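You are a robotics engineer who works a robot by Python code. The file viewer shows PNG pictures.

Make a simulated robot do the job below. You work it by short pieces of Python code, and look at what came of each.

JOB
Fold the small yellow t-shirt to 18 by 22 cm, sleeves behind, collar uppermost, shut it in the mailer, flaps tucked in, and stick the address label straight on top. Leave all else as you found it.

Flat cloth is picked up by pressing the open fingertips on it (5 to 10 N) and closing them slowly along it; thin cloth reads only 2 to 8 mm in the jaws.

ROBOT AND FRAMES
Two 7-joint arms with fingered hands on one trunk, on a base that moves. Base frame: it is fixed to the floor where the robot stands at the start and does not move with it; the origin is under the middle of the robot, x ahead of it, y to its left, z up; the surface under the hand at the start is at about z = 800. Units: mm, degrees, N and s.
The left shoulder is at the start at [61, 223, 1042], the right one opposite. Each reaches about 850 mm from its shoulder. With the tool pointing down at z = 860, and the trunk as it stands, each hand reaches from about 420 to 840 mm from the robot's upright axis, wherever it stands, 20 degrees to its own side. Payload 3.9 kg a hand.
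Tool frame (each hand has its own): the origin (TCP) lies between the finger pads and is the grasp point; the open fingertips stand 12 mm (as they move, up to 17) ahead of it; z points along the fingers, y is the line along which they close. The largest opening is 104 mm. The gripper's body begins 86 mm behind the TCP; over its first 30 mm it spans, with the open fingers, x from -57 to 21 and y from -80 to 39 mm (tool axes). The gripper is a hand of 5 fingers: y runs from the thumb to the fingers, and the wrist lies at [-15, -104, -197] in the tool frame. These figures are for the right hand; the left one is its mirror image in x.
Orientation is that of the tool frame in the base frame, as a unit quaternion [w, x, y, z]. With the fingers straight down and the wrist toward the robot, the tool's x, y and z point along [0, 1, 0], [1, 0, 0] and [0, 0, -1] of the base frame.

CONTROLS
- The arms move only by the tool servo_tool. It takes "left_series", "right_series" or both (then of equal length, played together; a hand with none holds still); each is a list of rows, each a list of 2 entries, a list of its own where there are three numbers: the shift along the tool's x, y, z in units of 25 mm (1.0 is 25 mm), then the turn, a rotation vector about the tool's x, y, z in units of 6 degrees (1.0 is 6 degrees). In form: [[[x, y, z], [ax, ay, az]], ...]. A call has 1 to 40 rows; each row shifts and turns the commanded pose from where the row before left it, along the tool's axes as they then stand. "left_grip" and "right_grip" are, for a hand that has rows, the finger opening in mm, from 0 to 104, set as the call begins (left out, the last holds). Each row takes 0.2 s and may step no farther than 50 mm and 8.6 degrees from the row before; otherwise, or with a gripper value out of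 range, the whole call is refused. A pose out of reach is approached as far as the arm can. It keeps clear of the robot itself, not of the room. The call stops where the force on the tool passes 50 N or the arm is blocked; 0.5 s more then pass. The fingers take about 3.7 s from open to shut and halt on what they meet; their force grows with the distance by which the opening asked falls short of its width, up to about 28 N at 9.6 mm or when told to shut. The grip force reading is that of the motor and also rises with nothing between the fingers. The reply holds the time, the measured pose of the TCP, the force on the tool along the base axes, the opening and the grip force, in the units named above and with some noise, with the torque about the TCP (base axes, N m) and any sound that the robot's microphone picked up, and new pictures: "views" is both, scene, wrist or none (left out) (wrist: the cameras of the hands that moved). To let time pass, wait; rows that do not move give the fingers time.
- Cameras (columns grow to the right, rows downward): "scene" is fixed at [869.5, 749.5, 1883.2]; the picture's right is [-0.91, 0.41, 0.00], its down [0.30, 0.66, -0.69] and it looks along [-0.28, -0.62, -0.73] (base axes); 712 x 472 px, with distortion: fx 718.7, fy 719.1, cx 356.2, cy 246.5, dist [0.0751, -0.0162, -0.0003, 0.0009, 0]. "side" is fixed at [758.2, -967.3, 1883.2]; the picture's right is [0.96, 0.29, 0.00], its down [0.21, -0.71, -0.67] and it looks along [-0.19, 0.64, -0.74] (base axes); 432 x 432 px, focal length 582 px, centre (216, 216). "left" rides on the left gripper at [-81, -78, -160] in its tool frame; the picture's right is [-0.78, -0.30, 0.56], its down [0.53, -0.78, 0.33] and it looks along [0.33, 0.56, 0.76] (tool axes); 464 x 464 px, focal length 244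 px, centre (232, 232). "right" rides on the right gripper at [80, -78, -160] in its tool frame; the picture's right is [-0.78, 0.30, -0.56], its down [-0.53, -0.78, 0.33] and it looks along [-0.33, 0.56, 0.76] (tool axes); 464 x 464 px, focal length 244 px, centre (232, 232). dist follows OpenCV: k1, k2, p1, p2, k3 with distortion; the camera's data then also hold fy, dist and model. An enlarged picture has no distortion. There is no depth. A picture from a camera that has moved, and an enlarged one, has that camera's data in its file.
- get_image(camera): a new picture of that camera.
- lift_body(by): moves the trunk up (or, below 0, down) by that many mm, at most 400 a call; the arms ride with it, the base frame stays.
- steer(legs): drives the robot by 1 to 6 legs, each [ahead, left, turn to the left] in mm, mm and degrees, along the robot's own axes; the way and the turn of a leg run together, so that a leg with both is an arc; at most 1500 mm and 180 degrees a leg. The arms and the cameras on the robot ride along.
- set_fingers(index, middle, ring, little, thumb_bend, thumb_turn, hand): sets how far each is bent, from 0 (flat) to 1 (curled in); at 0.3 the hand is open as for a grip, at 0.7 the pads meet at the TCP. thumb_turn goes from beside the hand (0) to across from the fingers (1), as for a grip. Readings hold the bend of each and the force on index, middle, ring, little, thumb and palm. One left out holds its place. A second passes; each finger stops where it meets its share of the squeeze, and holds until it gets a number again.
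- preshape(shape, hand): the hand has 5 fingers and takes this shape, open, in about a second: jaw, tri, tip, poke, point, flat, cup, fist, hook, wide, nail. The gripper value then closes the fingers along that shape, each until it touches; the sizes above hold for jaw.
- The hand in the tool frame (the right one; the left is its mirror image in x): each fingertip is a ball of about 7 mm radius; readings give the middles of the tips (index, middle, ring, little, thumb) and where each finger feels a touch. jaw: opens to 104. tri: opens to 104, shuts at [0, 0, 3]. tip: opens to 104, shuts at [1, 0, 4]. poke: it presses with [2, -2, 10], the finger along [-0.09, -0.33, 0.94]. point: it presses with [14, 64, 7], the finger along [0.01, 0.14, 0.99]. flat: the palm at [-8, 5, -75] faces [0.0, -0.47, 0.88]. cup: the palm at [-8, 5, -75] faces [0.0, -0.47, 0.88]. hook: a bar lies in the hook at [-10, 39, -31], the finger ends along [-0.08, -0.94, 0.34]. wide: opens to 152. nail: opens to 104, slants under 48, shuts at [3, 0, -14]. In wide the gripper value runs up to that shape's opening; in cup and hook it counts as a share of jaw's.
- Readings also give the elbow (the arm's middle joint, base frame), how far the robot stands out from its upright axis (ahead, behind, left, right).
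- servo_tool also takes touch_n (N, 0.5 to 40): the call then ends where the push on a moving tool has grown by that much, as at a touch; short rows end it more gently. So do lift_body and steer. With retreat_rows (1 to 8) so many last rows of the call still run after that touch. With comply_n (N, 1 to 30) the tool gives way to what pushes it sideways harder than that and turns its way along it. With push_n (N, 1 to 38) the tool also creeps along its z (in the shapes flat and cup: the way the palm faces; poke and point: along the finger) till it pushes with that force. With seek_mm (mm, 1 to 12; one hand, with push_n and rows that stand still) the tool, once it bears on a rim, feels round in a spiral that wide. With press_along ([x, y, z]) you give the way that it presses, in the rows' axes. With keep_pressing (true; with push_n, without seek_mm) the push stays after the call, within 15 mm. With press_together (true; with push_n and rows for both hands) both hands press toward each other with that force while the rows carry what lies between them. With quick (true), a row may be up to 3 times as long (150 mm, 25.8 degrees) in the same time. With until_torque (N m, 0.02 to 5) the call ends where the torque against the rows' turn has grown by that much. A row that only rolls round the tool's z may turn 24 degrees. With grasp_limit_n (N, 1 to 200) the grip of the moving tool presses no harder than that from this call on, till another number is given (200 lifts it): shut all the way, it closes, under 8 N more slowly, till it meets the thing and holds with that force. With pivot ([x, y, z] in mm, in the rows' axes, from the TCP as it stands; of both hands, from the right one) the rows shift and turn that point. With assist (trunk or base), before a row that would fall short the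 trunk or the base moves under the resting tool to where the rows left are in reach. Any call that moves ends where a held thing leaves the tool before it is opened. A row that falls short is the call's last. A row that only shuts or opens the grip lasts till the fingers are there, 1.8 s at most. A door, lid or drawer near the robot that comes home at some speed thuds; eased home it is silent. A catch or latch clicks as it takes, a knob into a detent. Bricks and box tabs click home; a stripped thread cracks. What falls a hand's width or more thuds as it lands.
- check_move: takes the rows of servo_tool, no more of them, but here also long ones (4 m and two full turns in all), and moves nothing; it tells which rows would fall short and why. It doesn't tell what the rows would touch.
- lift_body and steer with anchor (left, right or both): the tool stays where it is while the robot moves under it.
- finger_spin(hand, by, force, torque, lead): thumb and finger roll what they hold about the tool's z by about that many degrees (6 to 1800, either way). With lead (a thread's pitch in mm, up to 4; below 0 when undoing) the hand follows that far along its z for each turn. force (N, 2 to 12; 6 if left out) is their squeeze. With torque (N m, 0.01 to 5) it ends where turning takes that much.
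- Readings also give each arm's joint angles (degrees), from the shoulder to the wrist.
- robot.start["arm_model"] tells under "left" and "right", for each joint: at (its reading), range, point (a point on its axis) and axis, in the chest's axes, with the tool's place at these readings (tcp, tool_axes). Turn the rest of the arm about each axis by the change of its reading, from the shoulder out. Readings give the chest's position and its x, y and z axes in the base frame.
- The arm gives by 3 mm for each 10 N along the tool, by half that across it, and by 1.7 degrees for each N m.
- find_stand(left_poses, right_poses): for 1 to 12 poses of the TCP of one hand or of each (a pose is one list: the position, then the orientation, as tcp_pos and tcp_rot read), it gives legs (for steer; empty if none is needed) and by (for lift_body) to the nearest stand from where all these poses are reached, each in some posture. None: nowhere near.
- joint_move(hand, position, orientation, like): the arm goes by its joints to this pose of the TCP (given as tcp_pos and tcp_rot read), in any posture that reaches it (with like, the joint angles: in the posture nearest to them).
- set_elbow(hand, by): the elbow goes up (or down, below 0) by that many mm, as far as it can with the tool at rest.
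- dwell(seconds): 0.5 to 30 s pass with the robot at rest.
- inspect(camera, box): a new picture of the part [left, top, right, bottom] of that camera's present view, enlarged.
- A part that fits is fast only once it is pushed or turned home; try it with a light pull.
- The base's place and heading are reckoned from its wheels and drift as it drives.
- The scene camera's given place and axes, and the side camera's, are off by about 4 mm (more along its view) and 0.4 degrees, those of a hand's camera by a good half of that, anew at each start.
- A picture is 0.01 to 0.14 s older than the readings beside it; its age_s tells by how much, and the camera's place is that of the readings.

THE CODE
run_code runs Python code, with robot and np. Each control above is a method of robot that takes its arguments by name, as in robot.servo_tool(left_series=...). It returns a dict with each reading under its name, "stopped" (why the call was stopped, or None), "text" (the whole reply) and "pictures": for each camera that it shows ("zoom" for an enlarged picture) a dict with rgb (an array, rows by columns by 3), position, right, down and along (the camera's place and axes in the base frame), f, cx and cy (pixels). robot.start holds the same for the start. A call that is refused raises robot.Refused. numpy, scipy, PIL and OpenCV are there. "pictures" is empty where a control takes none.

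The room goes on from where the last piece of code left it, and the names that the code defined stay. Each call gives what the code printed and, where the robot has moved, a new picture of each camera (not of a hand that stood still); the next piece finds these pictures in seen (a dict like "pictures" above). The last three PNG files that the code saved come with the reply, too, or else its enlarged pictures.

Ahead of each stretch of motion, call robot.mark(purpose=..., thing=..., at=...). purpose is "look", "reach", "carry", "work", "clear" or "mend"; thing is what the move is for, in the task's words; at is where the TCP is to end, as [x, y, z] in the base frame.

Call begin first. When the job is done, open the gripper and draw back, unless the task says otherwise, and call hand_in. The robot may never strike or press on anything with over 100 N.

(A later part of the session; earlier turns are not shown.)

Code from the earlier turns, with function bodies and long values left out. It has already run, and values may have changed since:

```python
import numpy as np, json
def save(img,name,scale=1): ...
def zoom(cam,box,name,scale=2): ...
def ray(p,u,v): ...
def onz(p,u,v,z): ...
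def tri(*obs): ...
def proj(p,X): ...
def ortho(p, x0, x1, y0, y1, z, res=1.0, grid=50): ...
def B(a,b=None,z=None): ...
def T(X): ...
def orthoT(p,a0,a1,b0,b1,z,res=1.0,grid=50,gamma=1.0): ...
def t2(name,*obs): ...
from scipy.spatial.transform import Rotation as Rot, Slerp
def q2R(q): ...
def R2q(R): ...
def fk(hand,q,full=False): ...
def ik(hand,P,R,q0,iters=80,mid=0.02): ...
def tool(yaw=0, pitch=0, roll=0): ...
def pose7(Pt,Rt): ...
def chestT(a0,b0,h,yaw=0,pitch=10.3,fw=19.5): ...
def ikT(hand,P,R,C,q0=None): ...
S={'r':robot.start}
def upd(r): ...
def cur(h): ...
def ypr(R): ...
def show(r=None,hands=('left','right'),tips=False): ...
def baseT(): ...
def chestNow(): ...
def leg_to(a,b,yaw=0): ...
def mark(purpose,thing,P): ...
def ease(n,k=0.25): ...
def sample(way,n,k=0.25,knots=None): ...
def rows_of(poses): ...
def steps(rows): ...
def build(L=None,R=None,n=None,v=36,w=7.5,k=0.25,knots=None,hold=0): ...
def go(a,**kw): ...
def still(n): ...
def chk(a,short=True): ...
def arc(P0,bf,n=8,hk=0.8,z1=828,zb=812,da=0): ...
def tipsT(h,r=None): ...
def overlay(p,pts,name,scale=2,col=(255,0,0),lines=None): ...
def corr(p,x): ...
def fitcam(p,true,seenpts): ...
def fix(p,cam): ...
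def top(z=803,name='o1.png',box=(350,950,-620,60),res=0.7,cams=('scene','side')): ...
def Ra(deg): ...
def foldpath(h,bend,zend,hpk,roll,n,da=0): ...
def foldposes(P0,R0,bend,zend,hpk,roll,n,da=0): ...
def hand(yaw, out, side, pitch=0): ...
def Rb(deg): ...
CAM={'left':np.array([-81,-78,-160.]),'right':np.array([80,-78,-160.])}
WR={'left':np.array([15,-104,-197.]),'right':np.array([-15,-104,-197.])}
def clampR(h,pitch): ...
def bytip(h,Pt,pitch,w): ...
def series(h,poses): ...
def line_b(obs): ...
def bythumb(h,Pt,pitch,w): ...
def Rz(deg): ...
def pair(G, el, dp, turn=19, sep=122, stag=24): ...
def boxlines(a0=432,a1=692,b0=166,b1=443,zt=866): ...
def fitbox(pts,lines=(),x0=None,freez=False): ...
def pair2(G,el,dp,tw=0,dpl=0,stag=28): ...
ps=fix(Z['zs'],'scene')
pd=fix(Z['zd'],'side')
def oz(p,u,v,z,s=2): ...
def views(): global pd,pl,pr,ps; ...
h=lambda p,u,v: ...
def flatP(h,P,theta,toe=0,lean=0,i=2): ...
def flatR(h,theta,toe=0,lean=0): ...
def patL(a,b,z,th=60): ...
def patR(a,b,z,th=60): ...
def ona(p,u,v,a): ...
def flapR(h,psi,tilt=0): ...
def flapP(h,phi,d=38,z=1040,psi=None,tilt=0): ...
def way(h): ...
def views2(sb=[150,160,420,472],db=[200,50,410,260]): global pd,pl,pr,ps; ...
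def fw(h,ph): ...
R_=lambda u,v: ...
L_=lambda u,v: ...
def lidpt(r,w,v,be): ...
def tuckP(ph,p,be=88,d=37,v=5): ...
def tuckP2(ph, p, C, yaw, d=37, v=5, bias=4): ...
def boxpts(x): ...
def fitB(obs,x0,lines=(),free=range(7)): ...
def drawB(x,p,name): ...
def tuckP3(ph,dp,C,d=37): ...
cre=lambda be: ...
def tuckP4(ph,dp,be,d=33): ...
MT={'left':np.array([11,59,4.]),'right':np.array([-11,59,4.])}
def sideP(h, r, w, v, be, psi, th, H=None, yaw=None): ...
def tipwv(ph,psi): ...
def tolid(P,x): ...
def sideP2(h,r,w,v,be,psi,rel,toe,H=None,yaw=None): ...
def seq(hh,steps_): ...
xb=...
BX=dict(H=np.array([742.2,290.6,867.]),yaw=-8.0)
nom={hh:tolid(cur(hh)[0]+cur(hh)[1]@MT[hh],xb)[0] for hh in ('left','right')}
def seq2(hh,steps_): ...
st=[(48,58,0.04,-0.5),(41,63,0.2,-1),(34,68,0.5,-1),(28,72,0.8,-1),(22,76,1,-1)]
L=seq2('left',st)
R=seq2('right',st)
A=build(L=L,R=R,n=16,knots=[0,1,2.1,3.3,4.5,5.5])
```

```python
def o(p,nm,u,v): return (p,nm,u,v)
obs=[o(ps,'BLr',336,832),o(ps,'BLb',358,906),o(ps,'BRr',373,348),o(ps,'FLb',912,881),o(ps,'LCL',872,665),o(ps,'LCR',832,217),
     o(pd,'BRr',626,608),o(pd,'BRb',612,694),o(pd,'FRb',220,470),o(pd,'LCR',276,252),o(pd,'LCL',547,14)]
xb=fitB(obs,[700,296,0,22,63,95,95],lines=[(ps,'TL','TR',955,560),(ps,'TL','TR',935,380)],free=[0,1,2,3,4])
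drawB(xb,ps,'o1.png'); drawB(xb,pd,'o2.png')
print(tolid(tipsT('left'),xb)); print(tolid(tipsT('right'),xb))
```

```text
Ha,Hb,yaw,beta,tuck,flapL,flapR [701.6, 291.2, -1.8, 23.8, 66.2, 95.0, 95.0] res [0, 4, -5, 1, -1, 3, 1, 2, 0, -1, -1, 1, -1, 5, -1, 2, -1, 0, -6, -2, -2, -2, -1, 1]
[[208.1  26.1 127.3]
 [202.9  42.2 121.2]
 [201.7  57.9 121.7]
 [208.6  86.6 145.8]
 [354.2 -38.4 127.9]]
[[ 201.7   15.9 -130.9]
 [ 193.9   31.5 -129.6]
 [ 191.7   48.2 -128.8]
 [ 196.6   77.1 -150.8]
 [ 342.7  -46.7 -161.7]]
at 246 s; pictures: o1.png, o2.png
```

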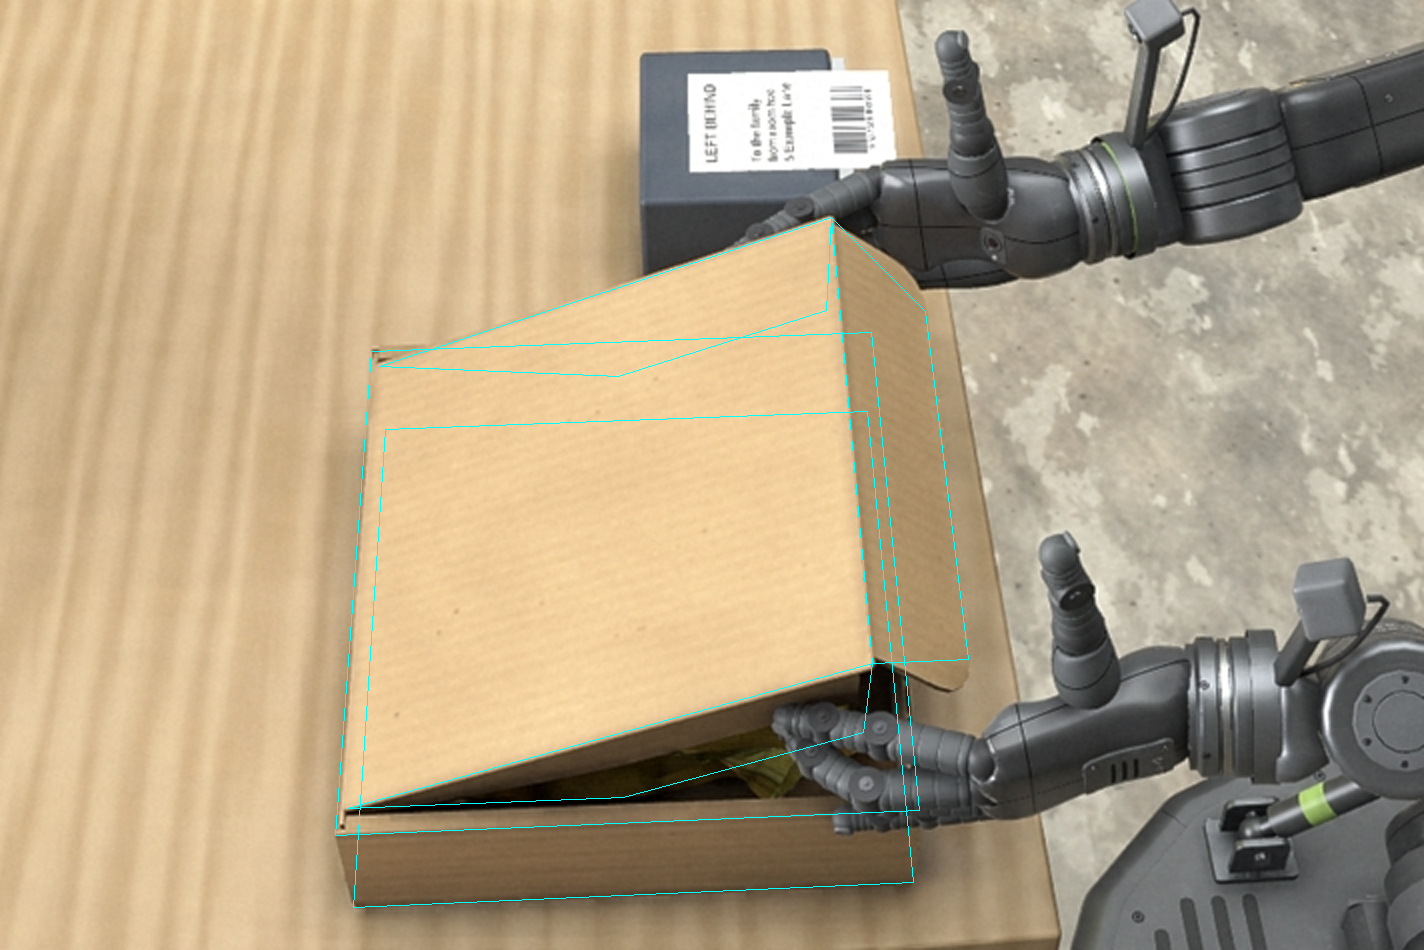

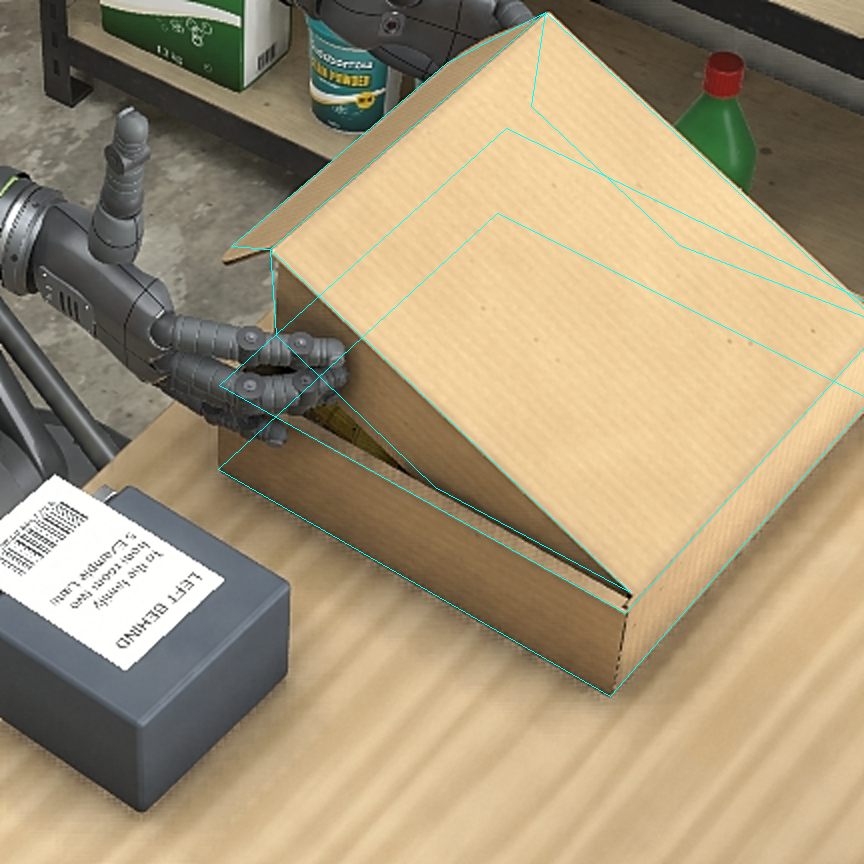

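```python
print({k:v for k,v in S['r'].items() if 'bend' in k or 'touch' in k})
mark('reach','mailer front flap',cur('left')[0])
r=upd(robot.set_fingers(hand='left',index=0.34,middle=0.1,ring=0.08,little=0.08,thumb_bend=0.25,thumb_turn=1.0)); show(r,tips=True)
r=upd(robot.set_fingers(hand='right',index=0.36,middle=0.1,ring=0.08,little=0.08,thumb_bend=0.25,thumb_turn=1.0)); show(r,tips=True)
print({k:v for k,v in S['r'].items() if 'bend' in k or 'touch' in k})
print(tolid(tipsT('left'),xb)); print(tolid(tipsT('right'),xb))
views2([200,200,490,472],[170,100,360,290])
```

```text
{'left_bend': [0.27, 0.29, 0.3, 0.11, 0.29, 0.02], 'left_touch': [[-6.8, 59.1, 4.7], [10.2, 55.9, 8.4], None, [53.1, 67.8, -25.7], None], 'right_bend': [0.32, 0.29, 0.29, 0.12, 0.29, 0.01], 'right_touch': [None, [-11.9, 57.9, 8.2], [-27.6, 58.1, 3.7], None, None]}
t 247.7 stopped: None
  left P [458.2 380.8 930.5] x[-0.14 -0.11 -0.98] y[ 0.7   0.69 -0.17] z[ 0.7  -0.71 -0.02] F [-0.4  5.3  0.2] w 126.7 gf 2.1 ff [4.8, 0.0, 0.0, 0.1, 0.0, 0.0]
      q [-19.7, 5.7, -21.9, 116.4, -50.7, -19.3, 145.6] elbow [-31.  567.6 929. ]
      tips [[-5.2, 60.7, 1.6], [10.5, 90.3, -7.7], [30.7, 88.8, -15.7], [49.1, 70.5, -30.1], [-77.6, -58.2, -28.2]]
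  right P [461.4 201.7 941. ] x[ 0.13 -0.21  0.97] y[ 0.73 -0.64 -0.23] z[0.67 0.74 0.07] F [ 0.  -4.5  1.2] w 142.6 gf 1.9 ff [0.2, 2.5, 1.3, 0.0, 0.0, 0.0]
      q [-18.4, 15.1, -17.8, 117.1, -36.8, -13.5, 148.0] elbow [-30.8  17.5 935. ]
      tips [[5.8, 57.7, 3.1], [-10.0, 60.7, 3.2], [-27.7, 61.4, -0.1], [-49.2, 68.5, -28.9], [108.6, -28.1, -79.5]]
t 249.0 stopped: None
  left P [458.3 380.5 930.5] x[-0.14 -0.11 -0.98] y[ 0.7   0.69 -0.17] z[ 0.7  -0.71 -0.02] F [0.1 5.2 0.4] w 107.9 gf 2.1 ff [4.5, 0.0, 0.1, 0.0, 0.0, 0.0]
      q [-19.7, 5.7, -22.0, 116.4, -50.6, -19.3, 145.7] elbow [-31.4 568.6 928. ]
      tips [[-7.3, 58.8, 2.6], [10.5, 90.3, -7.7], [30.7, 88.8, -15.7], [49.1, 70.5, -30.1], [-0.6, -64.0, 0.6]]
  right P [461.3 201.3 940.5] x[ 0.13 -0.21  0.97] y[ 0.73 -0.64 -0.24] z[0.67 0.74 0.07] F [-0.5 -5.2  1. ] w 125.1 gf 2.4 ff [4.6, 0.0, 0.0, 0.0, 0.0, 0.0]
      q [-18.5, 14.8, -17.6, 117.0, -36.9, -13.4, 148.0] elbow [-31.2  18.4 934. ]
      tips [[8.2, 59.4, 2.7], [-10.1, 91.5, -6.9], [-31.2, 90.0, -14.9], [-51.0, 72.3, -31.4], [77.8, -56.3, -28.3]]
{'left_bend': [0.29, 0.11, 0.08, 0.1, 0.26, 0.97], 'left_touch': [[-7.8, 56.2, 5.9], None, None, None, None], 'right_bend': [0.29, 0.11, 0.08, 0.08, 0.23, 0.44], 'right_touch': [[6.2, 55.8, 6.0], None, None, None, None]}
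[[210.3  26.7 122.7]
 [190.6  42.9 150.4]
 [191.6  64.5 152.6]
 [208.9  88.1 147.5]
 [294.7  47.6  35.7]]
[[ 201.1   14.7 -133.6]
 [ 176.6   32.3 -157. ]
 [ 176.7   54.9 -157.9]
 [ 194.7   80.4 -155.5]
 [ 327.5  -30.9  -99.8]]
at 249 s; pictures: scene, right, left, side, zs.png, zd.png, hands.png
```

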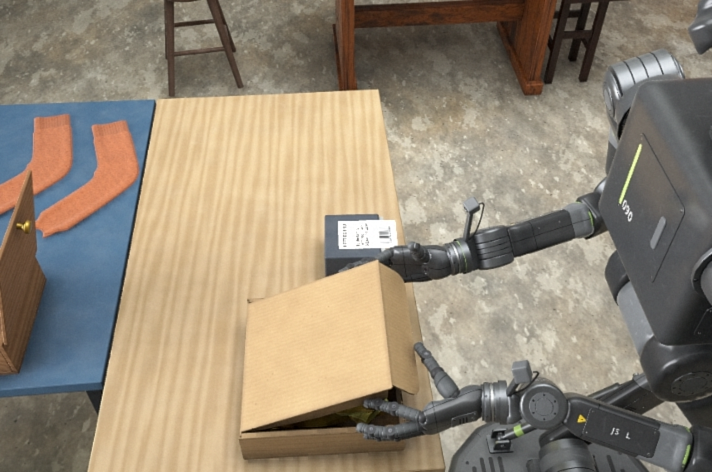

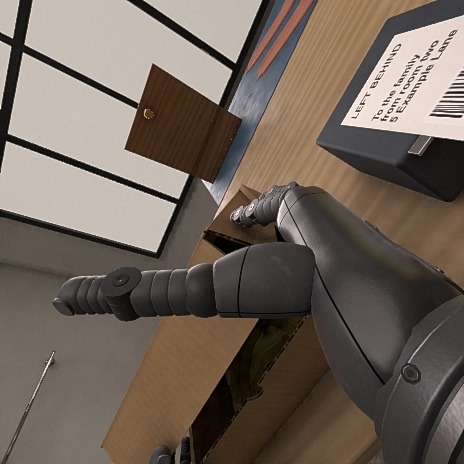

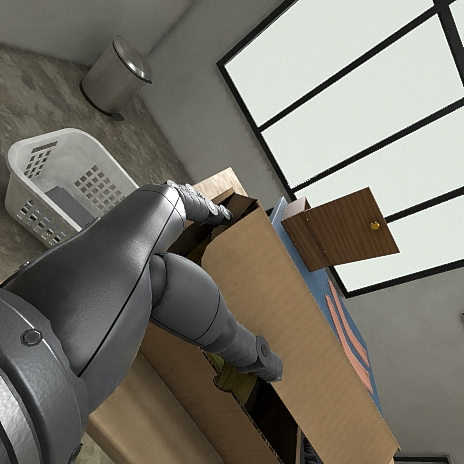

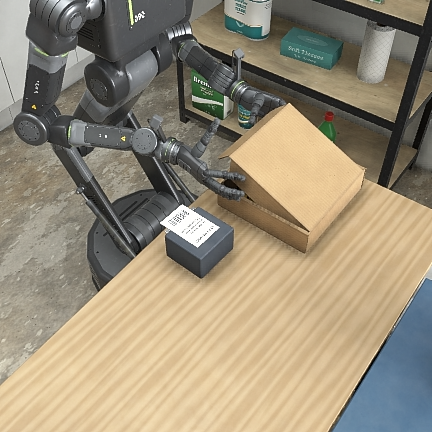

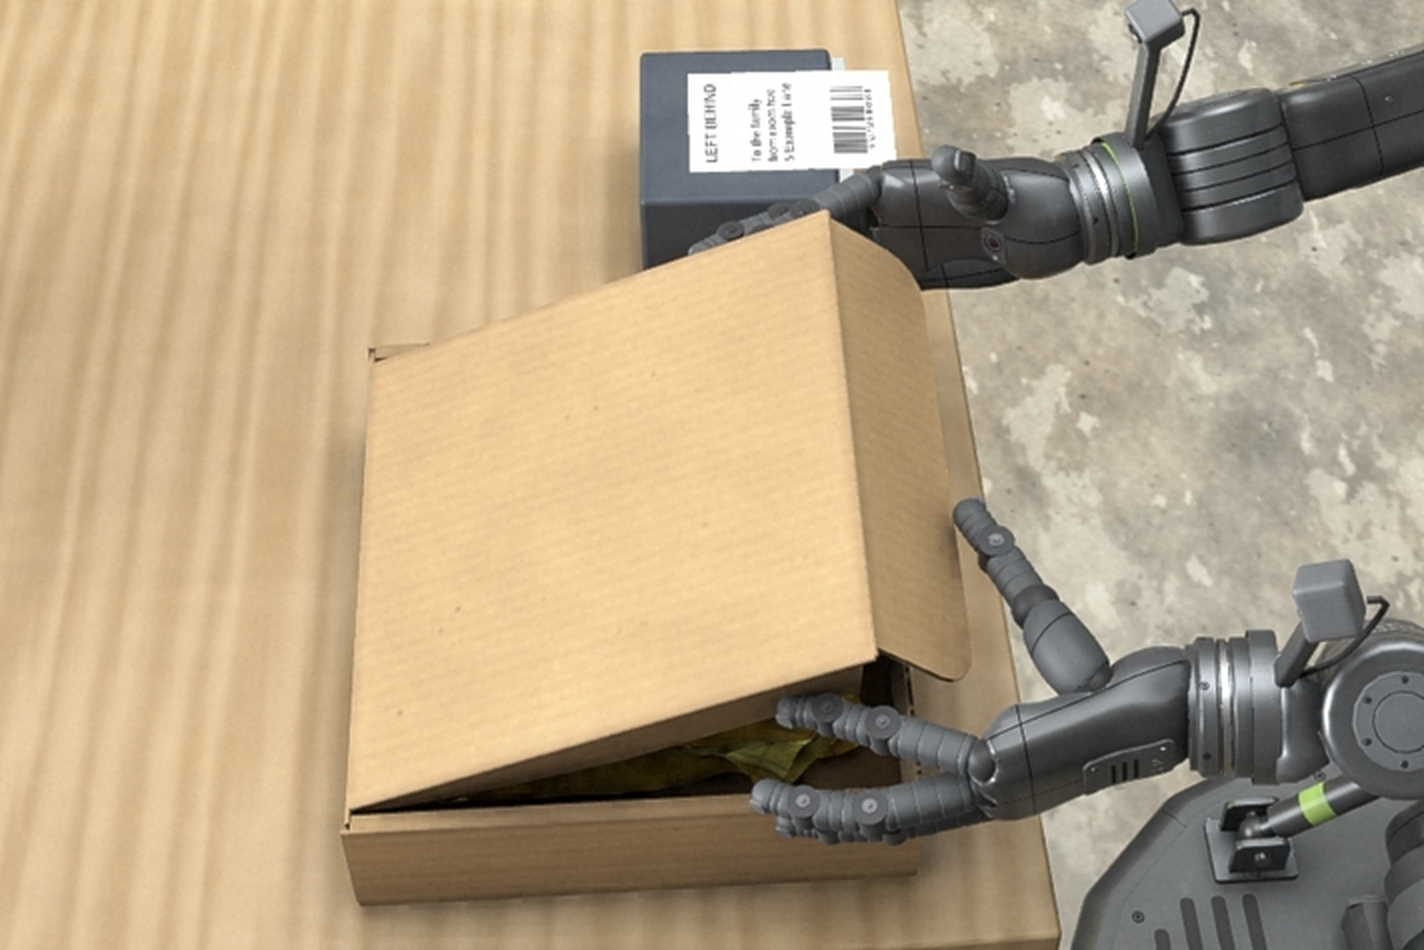

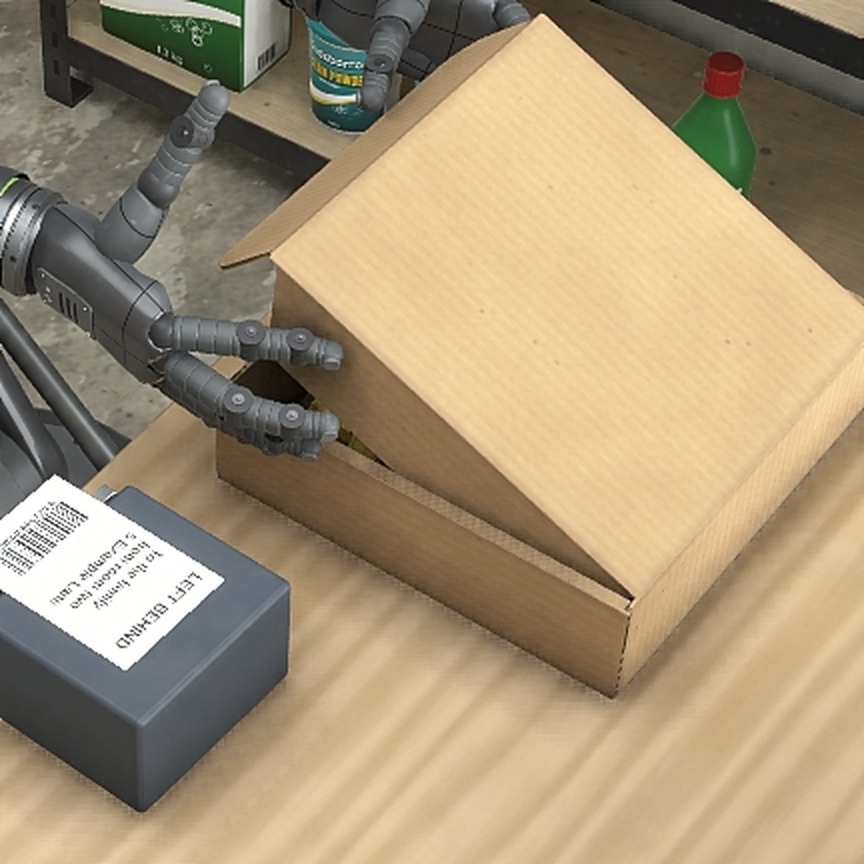

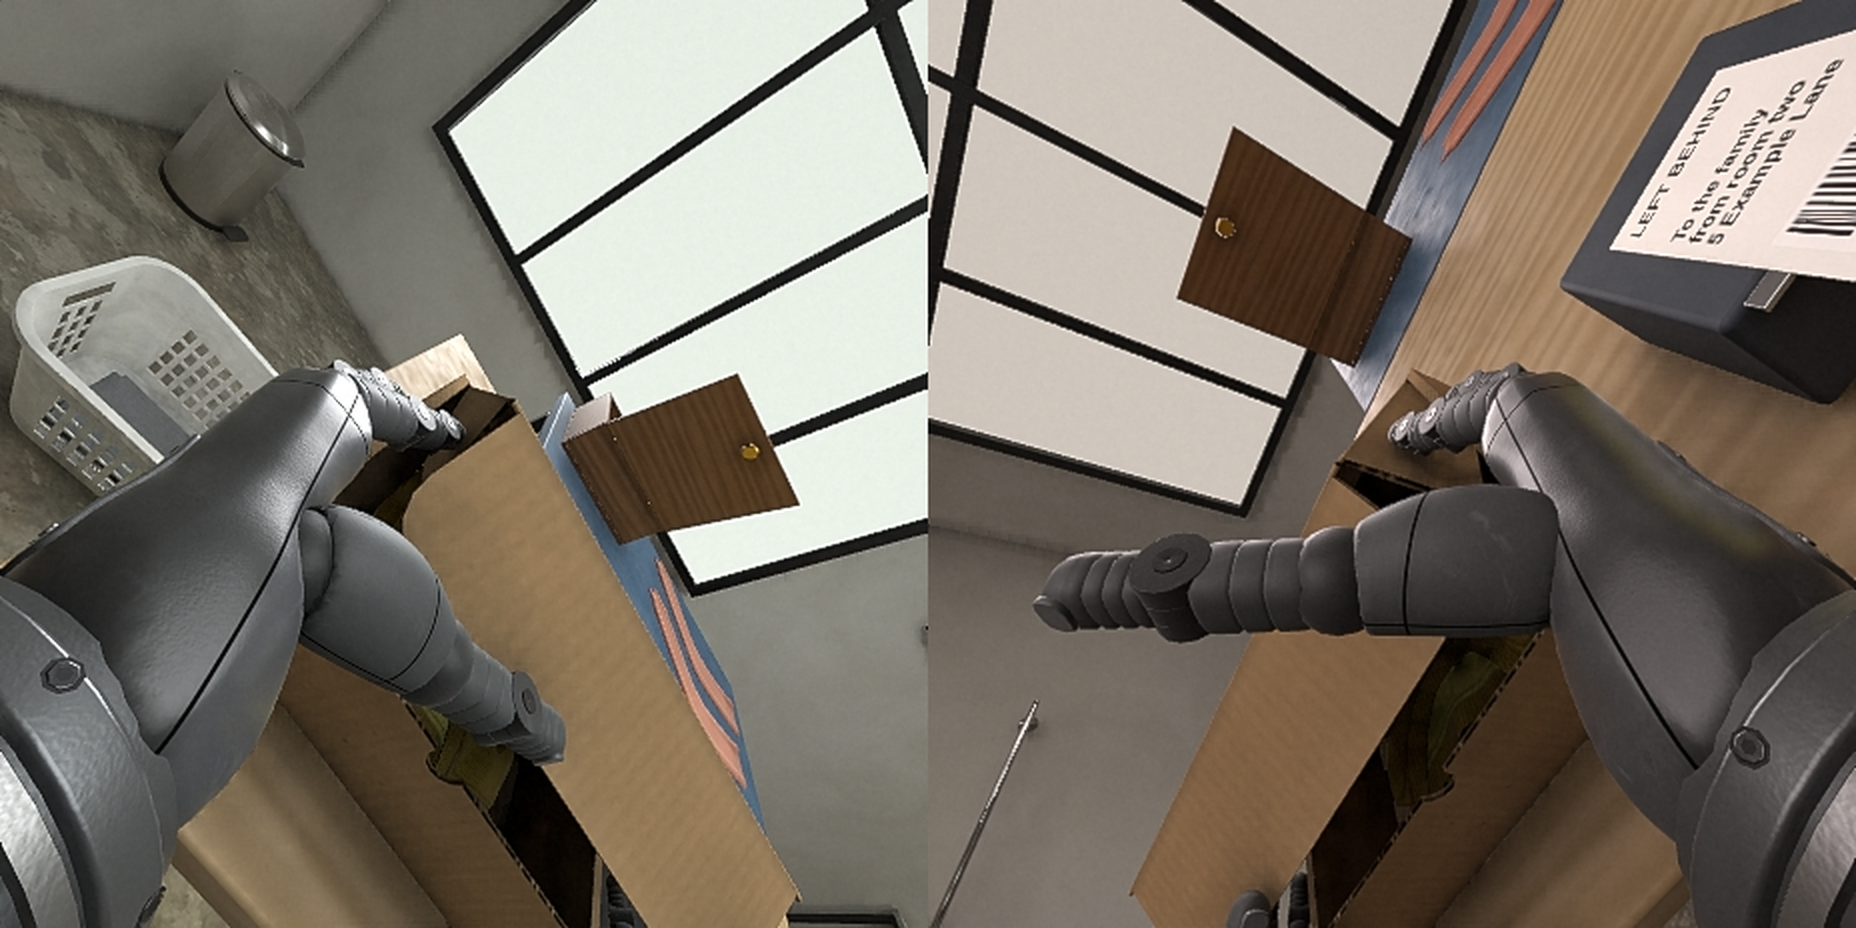

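```python
obs=[o(ps,'BLr',341,832),o(ps,'BLb',361,905),o(ps,'BRr',369,348),o(ps,'FLb',916,873),o(ps,'LCL',876,656),o(ps,'LCR',827,210),
     o(pd,'BRr',630,610),o(pd,'BRb',616,698),o(pd,'FRb',218,477),o(pd,'LCR',272,257),o(pd,'LCL',543,14)]
xb=fitB(obs,xb,lines=[(ps,'TL','TR',968,630),(ps,'TL','TR',936,380)],free=[0,1,2,3,4])
print(tolid(tipsT('left'),xb)); print(tolid(tipsT('right'),xb))
def lidmove(hd,x,be_new,frac):
    # keep index tip fixed in lid frame, rotate the hand by frac of the lid turn
    P,R=cur(hd); tip=tipsT(hd)[0]; H=np.array([x[0],x[1],867.]); ax=Rz(x[2])@np.array([0,1,0.])
    d=np.radians(be_new-x[3]); Q=Rot.from_rotvec(ax*d).as_matrix(); Qf=Rot.from_rotvec(ax*d*frac).as_matrix()
    tip2=H+Q@(tip-H); return (tip2+Qf@(P-tip),Qf@R)
for be in (17,11.5):
  for hd,fr in (('left',0.0),('left',0.3),('left',0.6),('right',1.0),('right',1.2)):
    P,R=lidmove(hd,xb,be,fr); x2=xb.copy(); x2[3]=be
    pts=np.array([[0,-60,2],[0,-30,5],[0,-8,3]])@R.T+P
    s=1 if hd=='left' else -1
    low=np.array([[s*57,39,-86],[s*57,-30,-120],[s*50,70,-30]])@R.T+P
    q=ikT(hd,P,R,chestNow(),S['r'][hd+'_joint angles'])
    print(be,hd,fr,P.round(0),tolid(pts,x2).tolist(),low.round(0).tolist(),np.round(q[0]),np.round(q[1:4],1))
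```

```text
Ha,Hb,yaw,beta,tuck,flapL,flapR [701.6, 290.9, -0.9, 24.0, 65.0, 95.0, 95.0] res [-1, 3, -3, 1, -1, 3, 1, 1, -1, -1, -1, 1, -1, 6, -2, 1, -1, -1, -3, -3, -4, -1, -2, 2]
[[208.6  26.6 126.1]
 [188.4  42.6 153.5]
 [189.3  64.2 155.9]
 [206.6  87.8 151.2]
 [294.   48.3  40.3]]
[[ 202.9   16.2 -130.4]
 [ 178.7   33.8 -154. ]
 [ 178.7   56.4 -154.8]
 [ 196.6   82.  -152. ]
 [ 328.9  -29.3  -95.2]]
17 left 0.0 [452. 381. 906.] [[292.1, 38.0, 42.1], [268.8, 36.4, 61.1], [254.5, 36.0, 78.0]] [[412.0, 463.0, 845.0], [339.0, 439.0, 858.0], [473.0, 445.0, 845.0]] [-24.  -6. -13. 112. -24.  -7. 111.] [ 0.  0. 17.]
17 left 0.3 [452. 381. 904.] [[291.7, 41.0, 42.1], [268.4, 38.6, 61.1], [254.2, 37.7, 78.0]] [[414.0, 463.0, 842.0], [341.0, 439.0, 852.0], [476.0, 445.0, 844.0]] [-24.  -7. -12. 110. -23.  -2. 109.] [ 0.  0. 16.]
17 left 0.6 [452. 381. 903.] [[291.1, 44.0, 42.1], [267.9, 40.7, 61.1], [253.7, 39.3, 78.0]] [[416.0, 463.0, 839.0], [343.0, 439.0, 846.0], [478.0, 445.0, 843.0]] [-24.  -8. -11. 108. -21.   2. 106.] [ 0.   0.  15.2]
17 right 1.0 [454. 201. 911.] [[293.4, 34.3, -54.2], [268.5, 30.7, -70.8], [252.6, 29.5, -86.1]] [[426.0, 125.0, 837.0], [352.0, 144.0, 842.0], [487.0, 145.0, 848.0]] [-21.   6. -11. 107.  -3.   7. 106.] [ 0.  0. 29.]
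17 right 1.2 [454. 201. 910.] [[292.9, 36.4, -54.2], [268.1, 32.3, -70.8], [252.3, 30.7, -86.1]] [[428.0, 124.0, 835.0], [354.0, 144.0, 839.0], [488.0, 145.0, 847.0]] [-21.   6. -11. 105.  -3.  10. 106.] [ 0.   0.  28.8]
11.5 left 0.0 [450. 381. 886.] [[292.8, 29.9, 42.1], [269.4, 30.6, 61.1], [255.2, 31.5, 78.0]] [[409.0, 463.0, 825.0], [337.0, 439.0, 838.0], [471.0, 445.0, 825.0]] [-24.  -7. -11. 108. -23.  -2. 109.] [ 0.   0.  15.9]
11.5 left 0.3 [450. 381. 883.] [[292.4, 35.4, 42.1], [269.1, 34.5, 61.1], [254.8, 34.6, 78.0]] [[413.0, 463.0, 819.0], [340.0, 439.0, 827.0], [475.0, 445.0, 824.0]] [-24.  -8. -10. 105. -19.   5. 104.] [ 0.   0.  14.7]
11.5 left 0.6 [450. 381. 880.] [[291.7, 40.9, 42.1], [268.4, 38.5, 61.1], [254.2, 37.6, 78.0]] [[417.0, 463.0, 814.0], [344.0, 439.0, 818.0], [479.0, 445.0, 822.0]] [-23.  -8.  -9. 101. -13.  11.  98.] [ 0.   0.  14.9]
11.5 right 1.0 [451. 201. 887.] [[293.4, 34.3, -54.2], [268.5, 30.7, -70.8], [252.6, 29.5, -86.1]] [[430.0, 124.0, 811.0], [356.0, 144.0, 809.0], [489.0, 145.0, 827.0]] [-19.   5. -11.  97.  -3.  20. 104.] [ 0.  0. 28.]
11.5 right 1.2 [451. 201. 885.] [[292.5, 38.2, -54.2], [267.8, 33.6, -70.8], [252.0, 31.7, -86.1]] [[434.0, 124.0, 808.0], [360.0, 143.0, 803.0], [492.0, 145.0, 827.0]] [-18.   5. -11.  94.  -2.  25. 104.] [ 0.   0.  27.9]
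at 249 s; pictures: none, as the robot has not moved
```

```python
Lw=[lidmove('left',xb,b_,0.1) for b_ in (20.5,17)]; Rw=[lidmove('right',xb,b_,0.9) for b_ in (20.5,17)]
A=build(L=Lw,R=Rw,n=7); chk(A)
mark('work','mailer lid',Lw[-1][0])
r=go(A)
print({k:v for k,v in S['r'].items() if 'bend' in k or 'touch' in k})
x2=xb.copy(); x2[3]=17
print(tolid(tipsT('left'),x2)); print(tolid(tipsT('right'),x2))
views2([200,200,490,472],[170,100,360,290])
```

```text
{'left_series': (7, array([4.7, 0.1])), 'right_series': (7, array([5.4, 1.1]))} every row is in reach
t 250.8 stopped: None
  left P [452.6 380.  905.3] x[-0.13 -0.1  -0.99] y[ 0.7   0.69 -0.17] z[ 0.7  -0.71 -0.02] F [-0.8  5.1  0. ] w 107.4 gf 2.4 ff [4.7, 0.0, 0.0, 0.1, 0.1, 0.1]
      q [-22.7, -0.4, -16.8, 111.7, -56.7, -9.8, 147.4] elbow [-47.8 534.9 933. ]
  right P [454.2 201.7 912.4] x[ 0.03 -0.21  0.98] y[ 0.75 -0.64 -0.16] z[0.66 0.74 0.14] F [ 0.4 -5.1  1.4] w 108.8 gf 2.6 ff [4.8, 0.1, 0.0, 0.1, 0.0, 0.1]
      q [-21.8, 2.1, -7.8, 107.6, -42.7, 7.4, 143.6] elbow [-49.8  87.2 931. ]
   | left joints allow a turn about the tool's z of: [0.0, -140.0]
   | right joints allow a turn about the tool's z of: [90.0, -10.0]
{'left_bend': [0.3, 0.11, 0.08, 0.1, 0.23, 0.98], 'left_touch': [[-8.1, 55.1, 5.5], None, None, None, None], 'right_bend': [0.28, 0.11, 0.08, 0.08, 0.23, 0.97], 'right_touch': [[6.3, 57.1, 5.8], None, None, None, None]}
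[[208.9  26.4 124.5]
 [190.1  44.5 152.9]
 [193.3  65.9 155.3]
 [213.1  87.5 150.6]
 [296.   38.9  39.5]]
[[ 202.9   15.5 -129.9]
 [ 178.8   33.4 -153.5]
 [ 179.2   56.  -154.2]
 [ 197.4   81.3 -151.5]
 [ 298.3   32.2  -52.8]]
at 251 s; pictures: scene, right, left, side, zs.png, zd.png, hands.png
```

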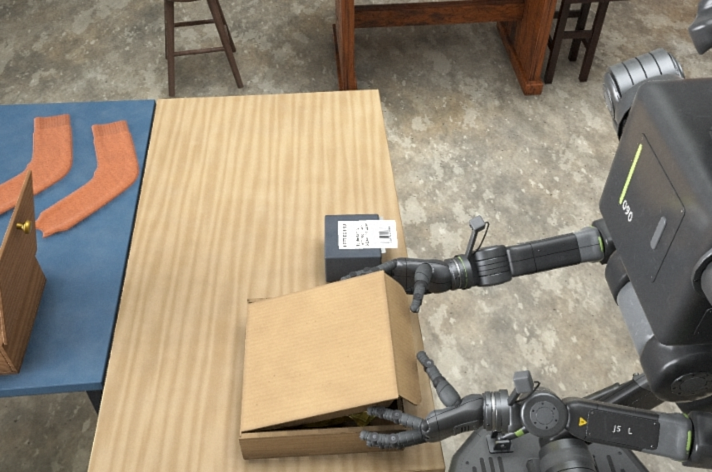

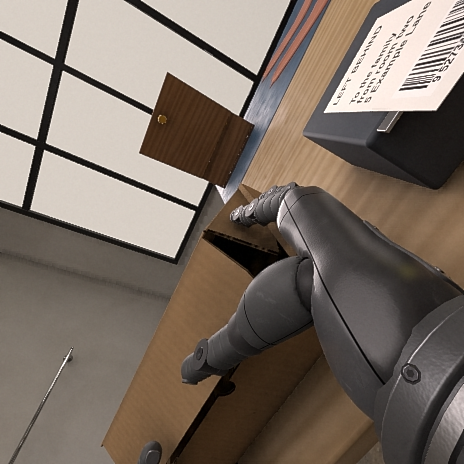

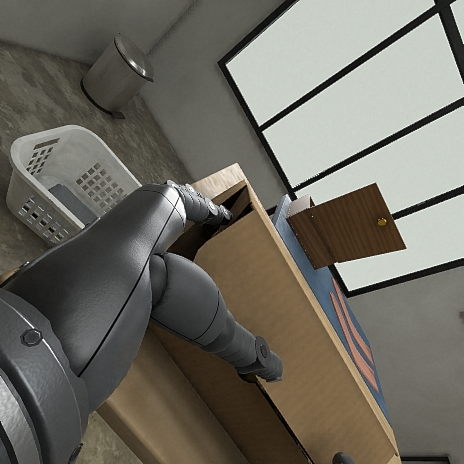

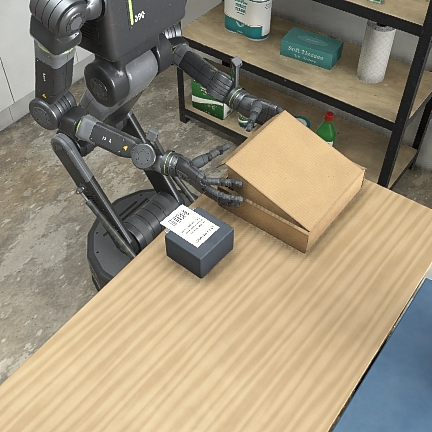

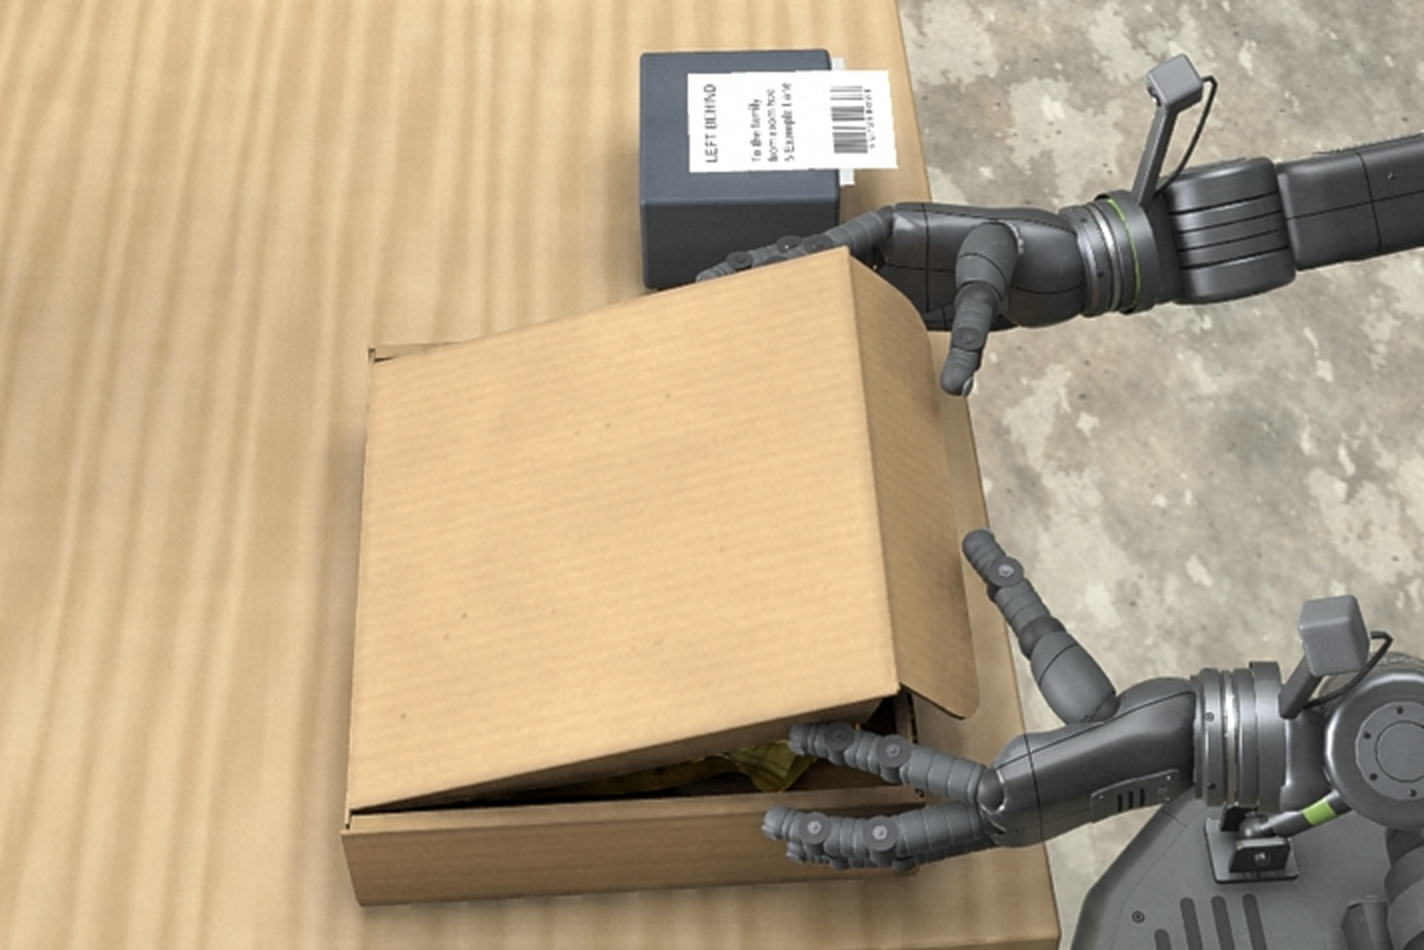

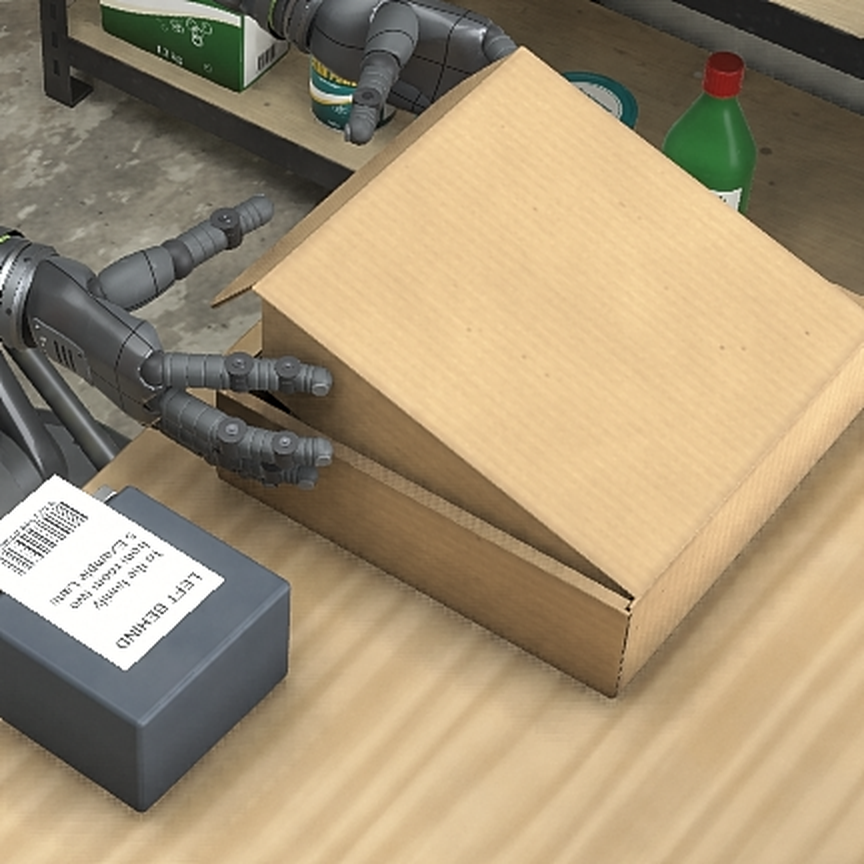

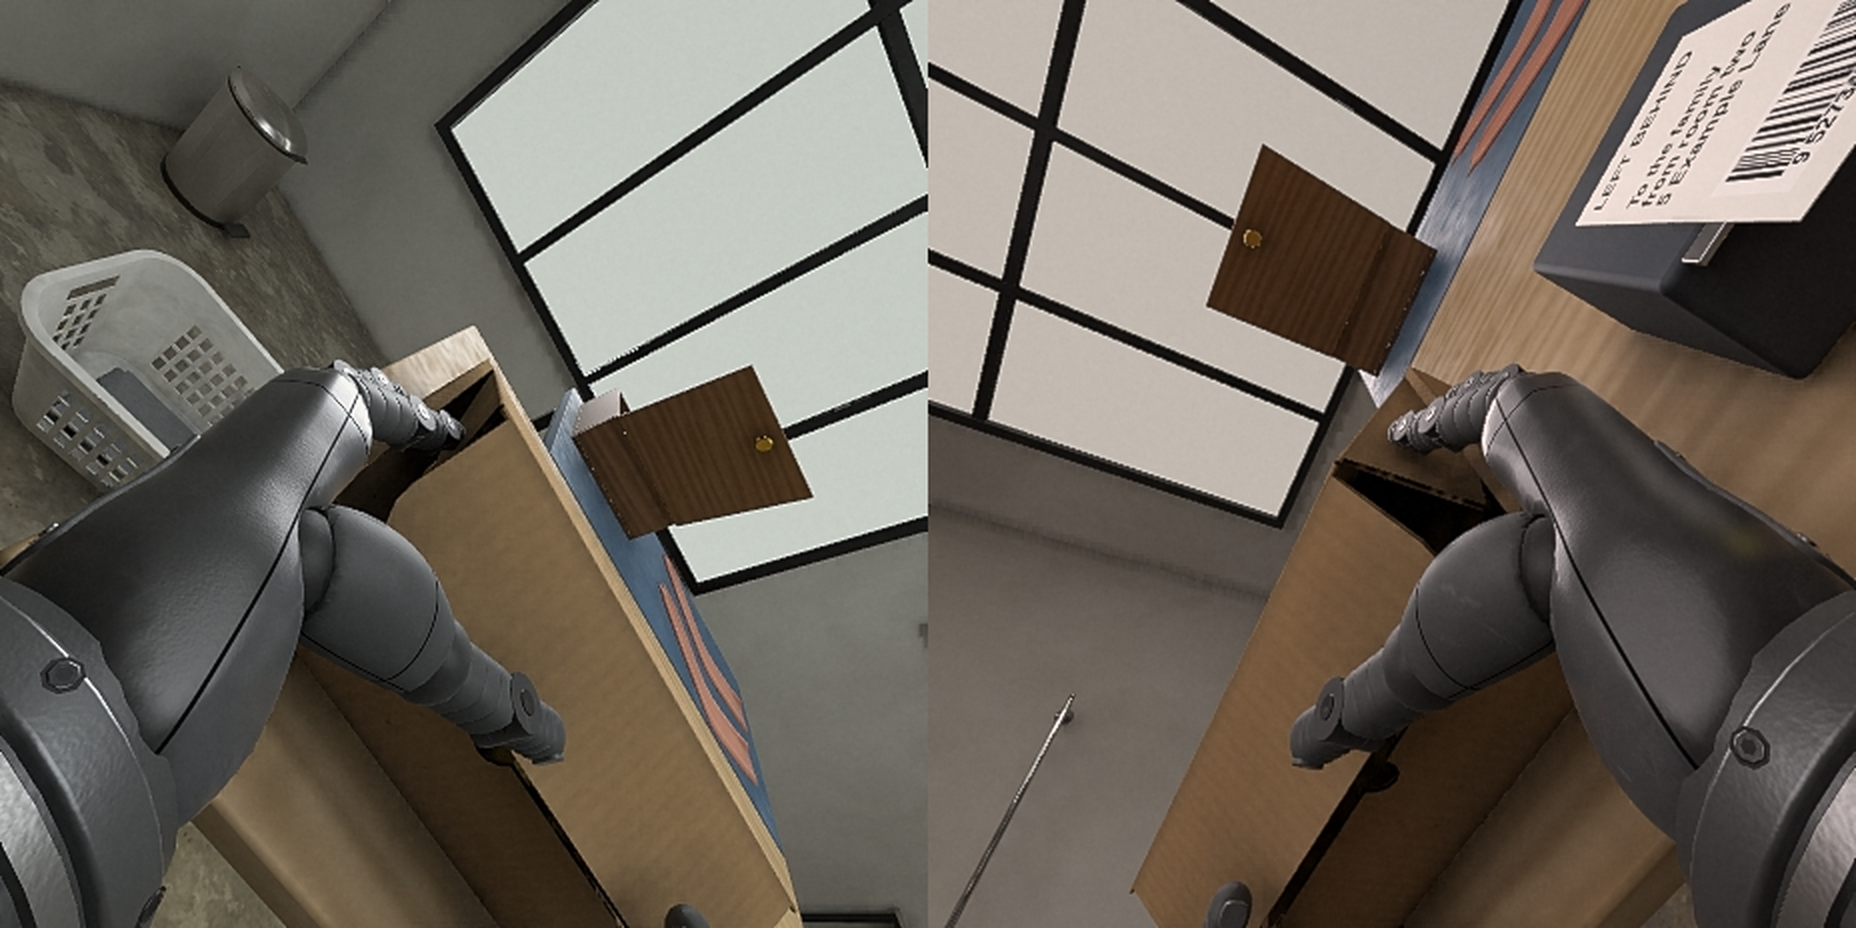

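```python
mark('work','mailer front flap',cur('left')[0])
r=upd(robot.set_fingers(hand='left',thumb_bend=0.58)); show(r,tips=True)
r=upd(robot.set_fingers(hand='right',thumb_bend=0.62)); show(r,tips=True)
print({k:v for k,v in S['r'].items() if 'bend' in k or 'touch' in k})
print(tolid(tipsT('left'),x2)); print(tolid(tipsT('right'),x2))
views2([200,200,490,472],[170,100,360,290])
```

```text
t 252.0 stopped: None
  left P [452.4 380.  904.9] x[-0.13 -0.11 -0.99] y[ 0.7   0.69 -0.17] z[ 0.7  -0.72 -0.02] F [-1.   4.4  0.4] w 88.8 gf 3.1 ff [4.4, 0.1, 0.0, 0.0, 1.2, 0.0]
      q [-22.8, -0.3, -16.8, 111.7, -56.6, -9.7, 147.5] elbow [-48.2 535.8 933. ]
      tips [[-6.5, 58.9, 2.9], [10.5, 90.3, -7.7], [30.7, 88.8, -15.7], [49.1, 70.5, -30.1], [-3.1, -44.9, 4.2]]
  right P [454.1 201.7 912. ] x[ 0.03 -0.21  0.98] y[ 0.75 -0.64 -0.16] z[0.66 0.74 0.14] F [ 0.2 -4.6  0.6] w 108.8 gf 2.4 ff [4.5, 0.0, 0.0, 0.0, 0.1, 0.1]
      q [-21.8, 2.1, -7.8, 107.5, -42.7, 7.3, 143.7] elbow [-49.8  87.2 931. ]
      tips [[8.2, 59.4, 2.7], [-10.1, 91.5, -6.9], [-31.2, 90.0, -14.9], [-51.0, 72.3, -31.4], [1.0, -64.2, 0.5]]
t 253.6 stopped: None
  left P [452.3 380.  904.7] x[-0.13 -0.11 -0.99] y[ 0.7   0.69 -0.17] z[ 0.7  -0.72 -0.02] F [-0.3  3.9 -0.5] w 84.9 gf 2.7 ff [3.7, 0.0, 0.0, 0.1, 0.0, 0.0]
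      q [-22.7, -0.2, -16.9, 111.7, -56.5, -9.8, 147.5] elbow [-48.2 535.8 933. ]
      tips [[-6.0, 57.1, 3.4], [10.5, 90.3, -7.7], [30.7, 88.8, -15.7], [49.1, 70.5, -30.1], [-1.6, -40.1, 3.0]]
  right P [454.1 202.4 912.2] x[ 0.03 -0.21  0.98] y[ 0.76 -0.64 -0.16] z[0.65 0.74 0.14] F [-0.9 -3.5  1.8] w 81.9 gf 2.1 ff [3.1, 0.0, 0.0, 0.0, 1.4, 0.1]
      q [-21.8, 2.3, -8.0, 107.6, -42.7, 7.3, 143.8] elbow [-49.8  87.2 931. ]
      tips [[7.8, 60.9, 1.7], [-10.1, 91.5, -6.9], [-31.2, 90.0, -14.9], [-51.0, 72.3, -31.4], [3.7, -35.0, 6.6]]
{'left_bend': [0.3, 0.11, 0.08, 0.1, 0.33, 1.0], 'left_touch': [[-8.7, 55.0, 6.2], None, None, None, None], 'right_bend': [0.28, 0.11, 0.08, 0.08, 0.33, 1.0], 'right_touch': [[7.0, 58.0, 6.5], None, None, None, [1.3, -29.4, 9.4]]}
[[208.8  28.5 123.5]
 [190.1  45.5 152.8]
 [193.4  66.9 155.1]
 [213.3  88.4 150.4]
 [277.5  36.7  55.1]]
[[ 202.3   16.4 -130.8]
 [ 178.8   33.8 -152.7]
 [ 179.2   56.4 -153.4]
 [ 197.4   81.7 -150.7]
 [ 273.    25.7  -66.4]]
at 254 s; pictures: scene, right, left, side, zs.png, zd.png, hands.png
```

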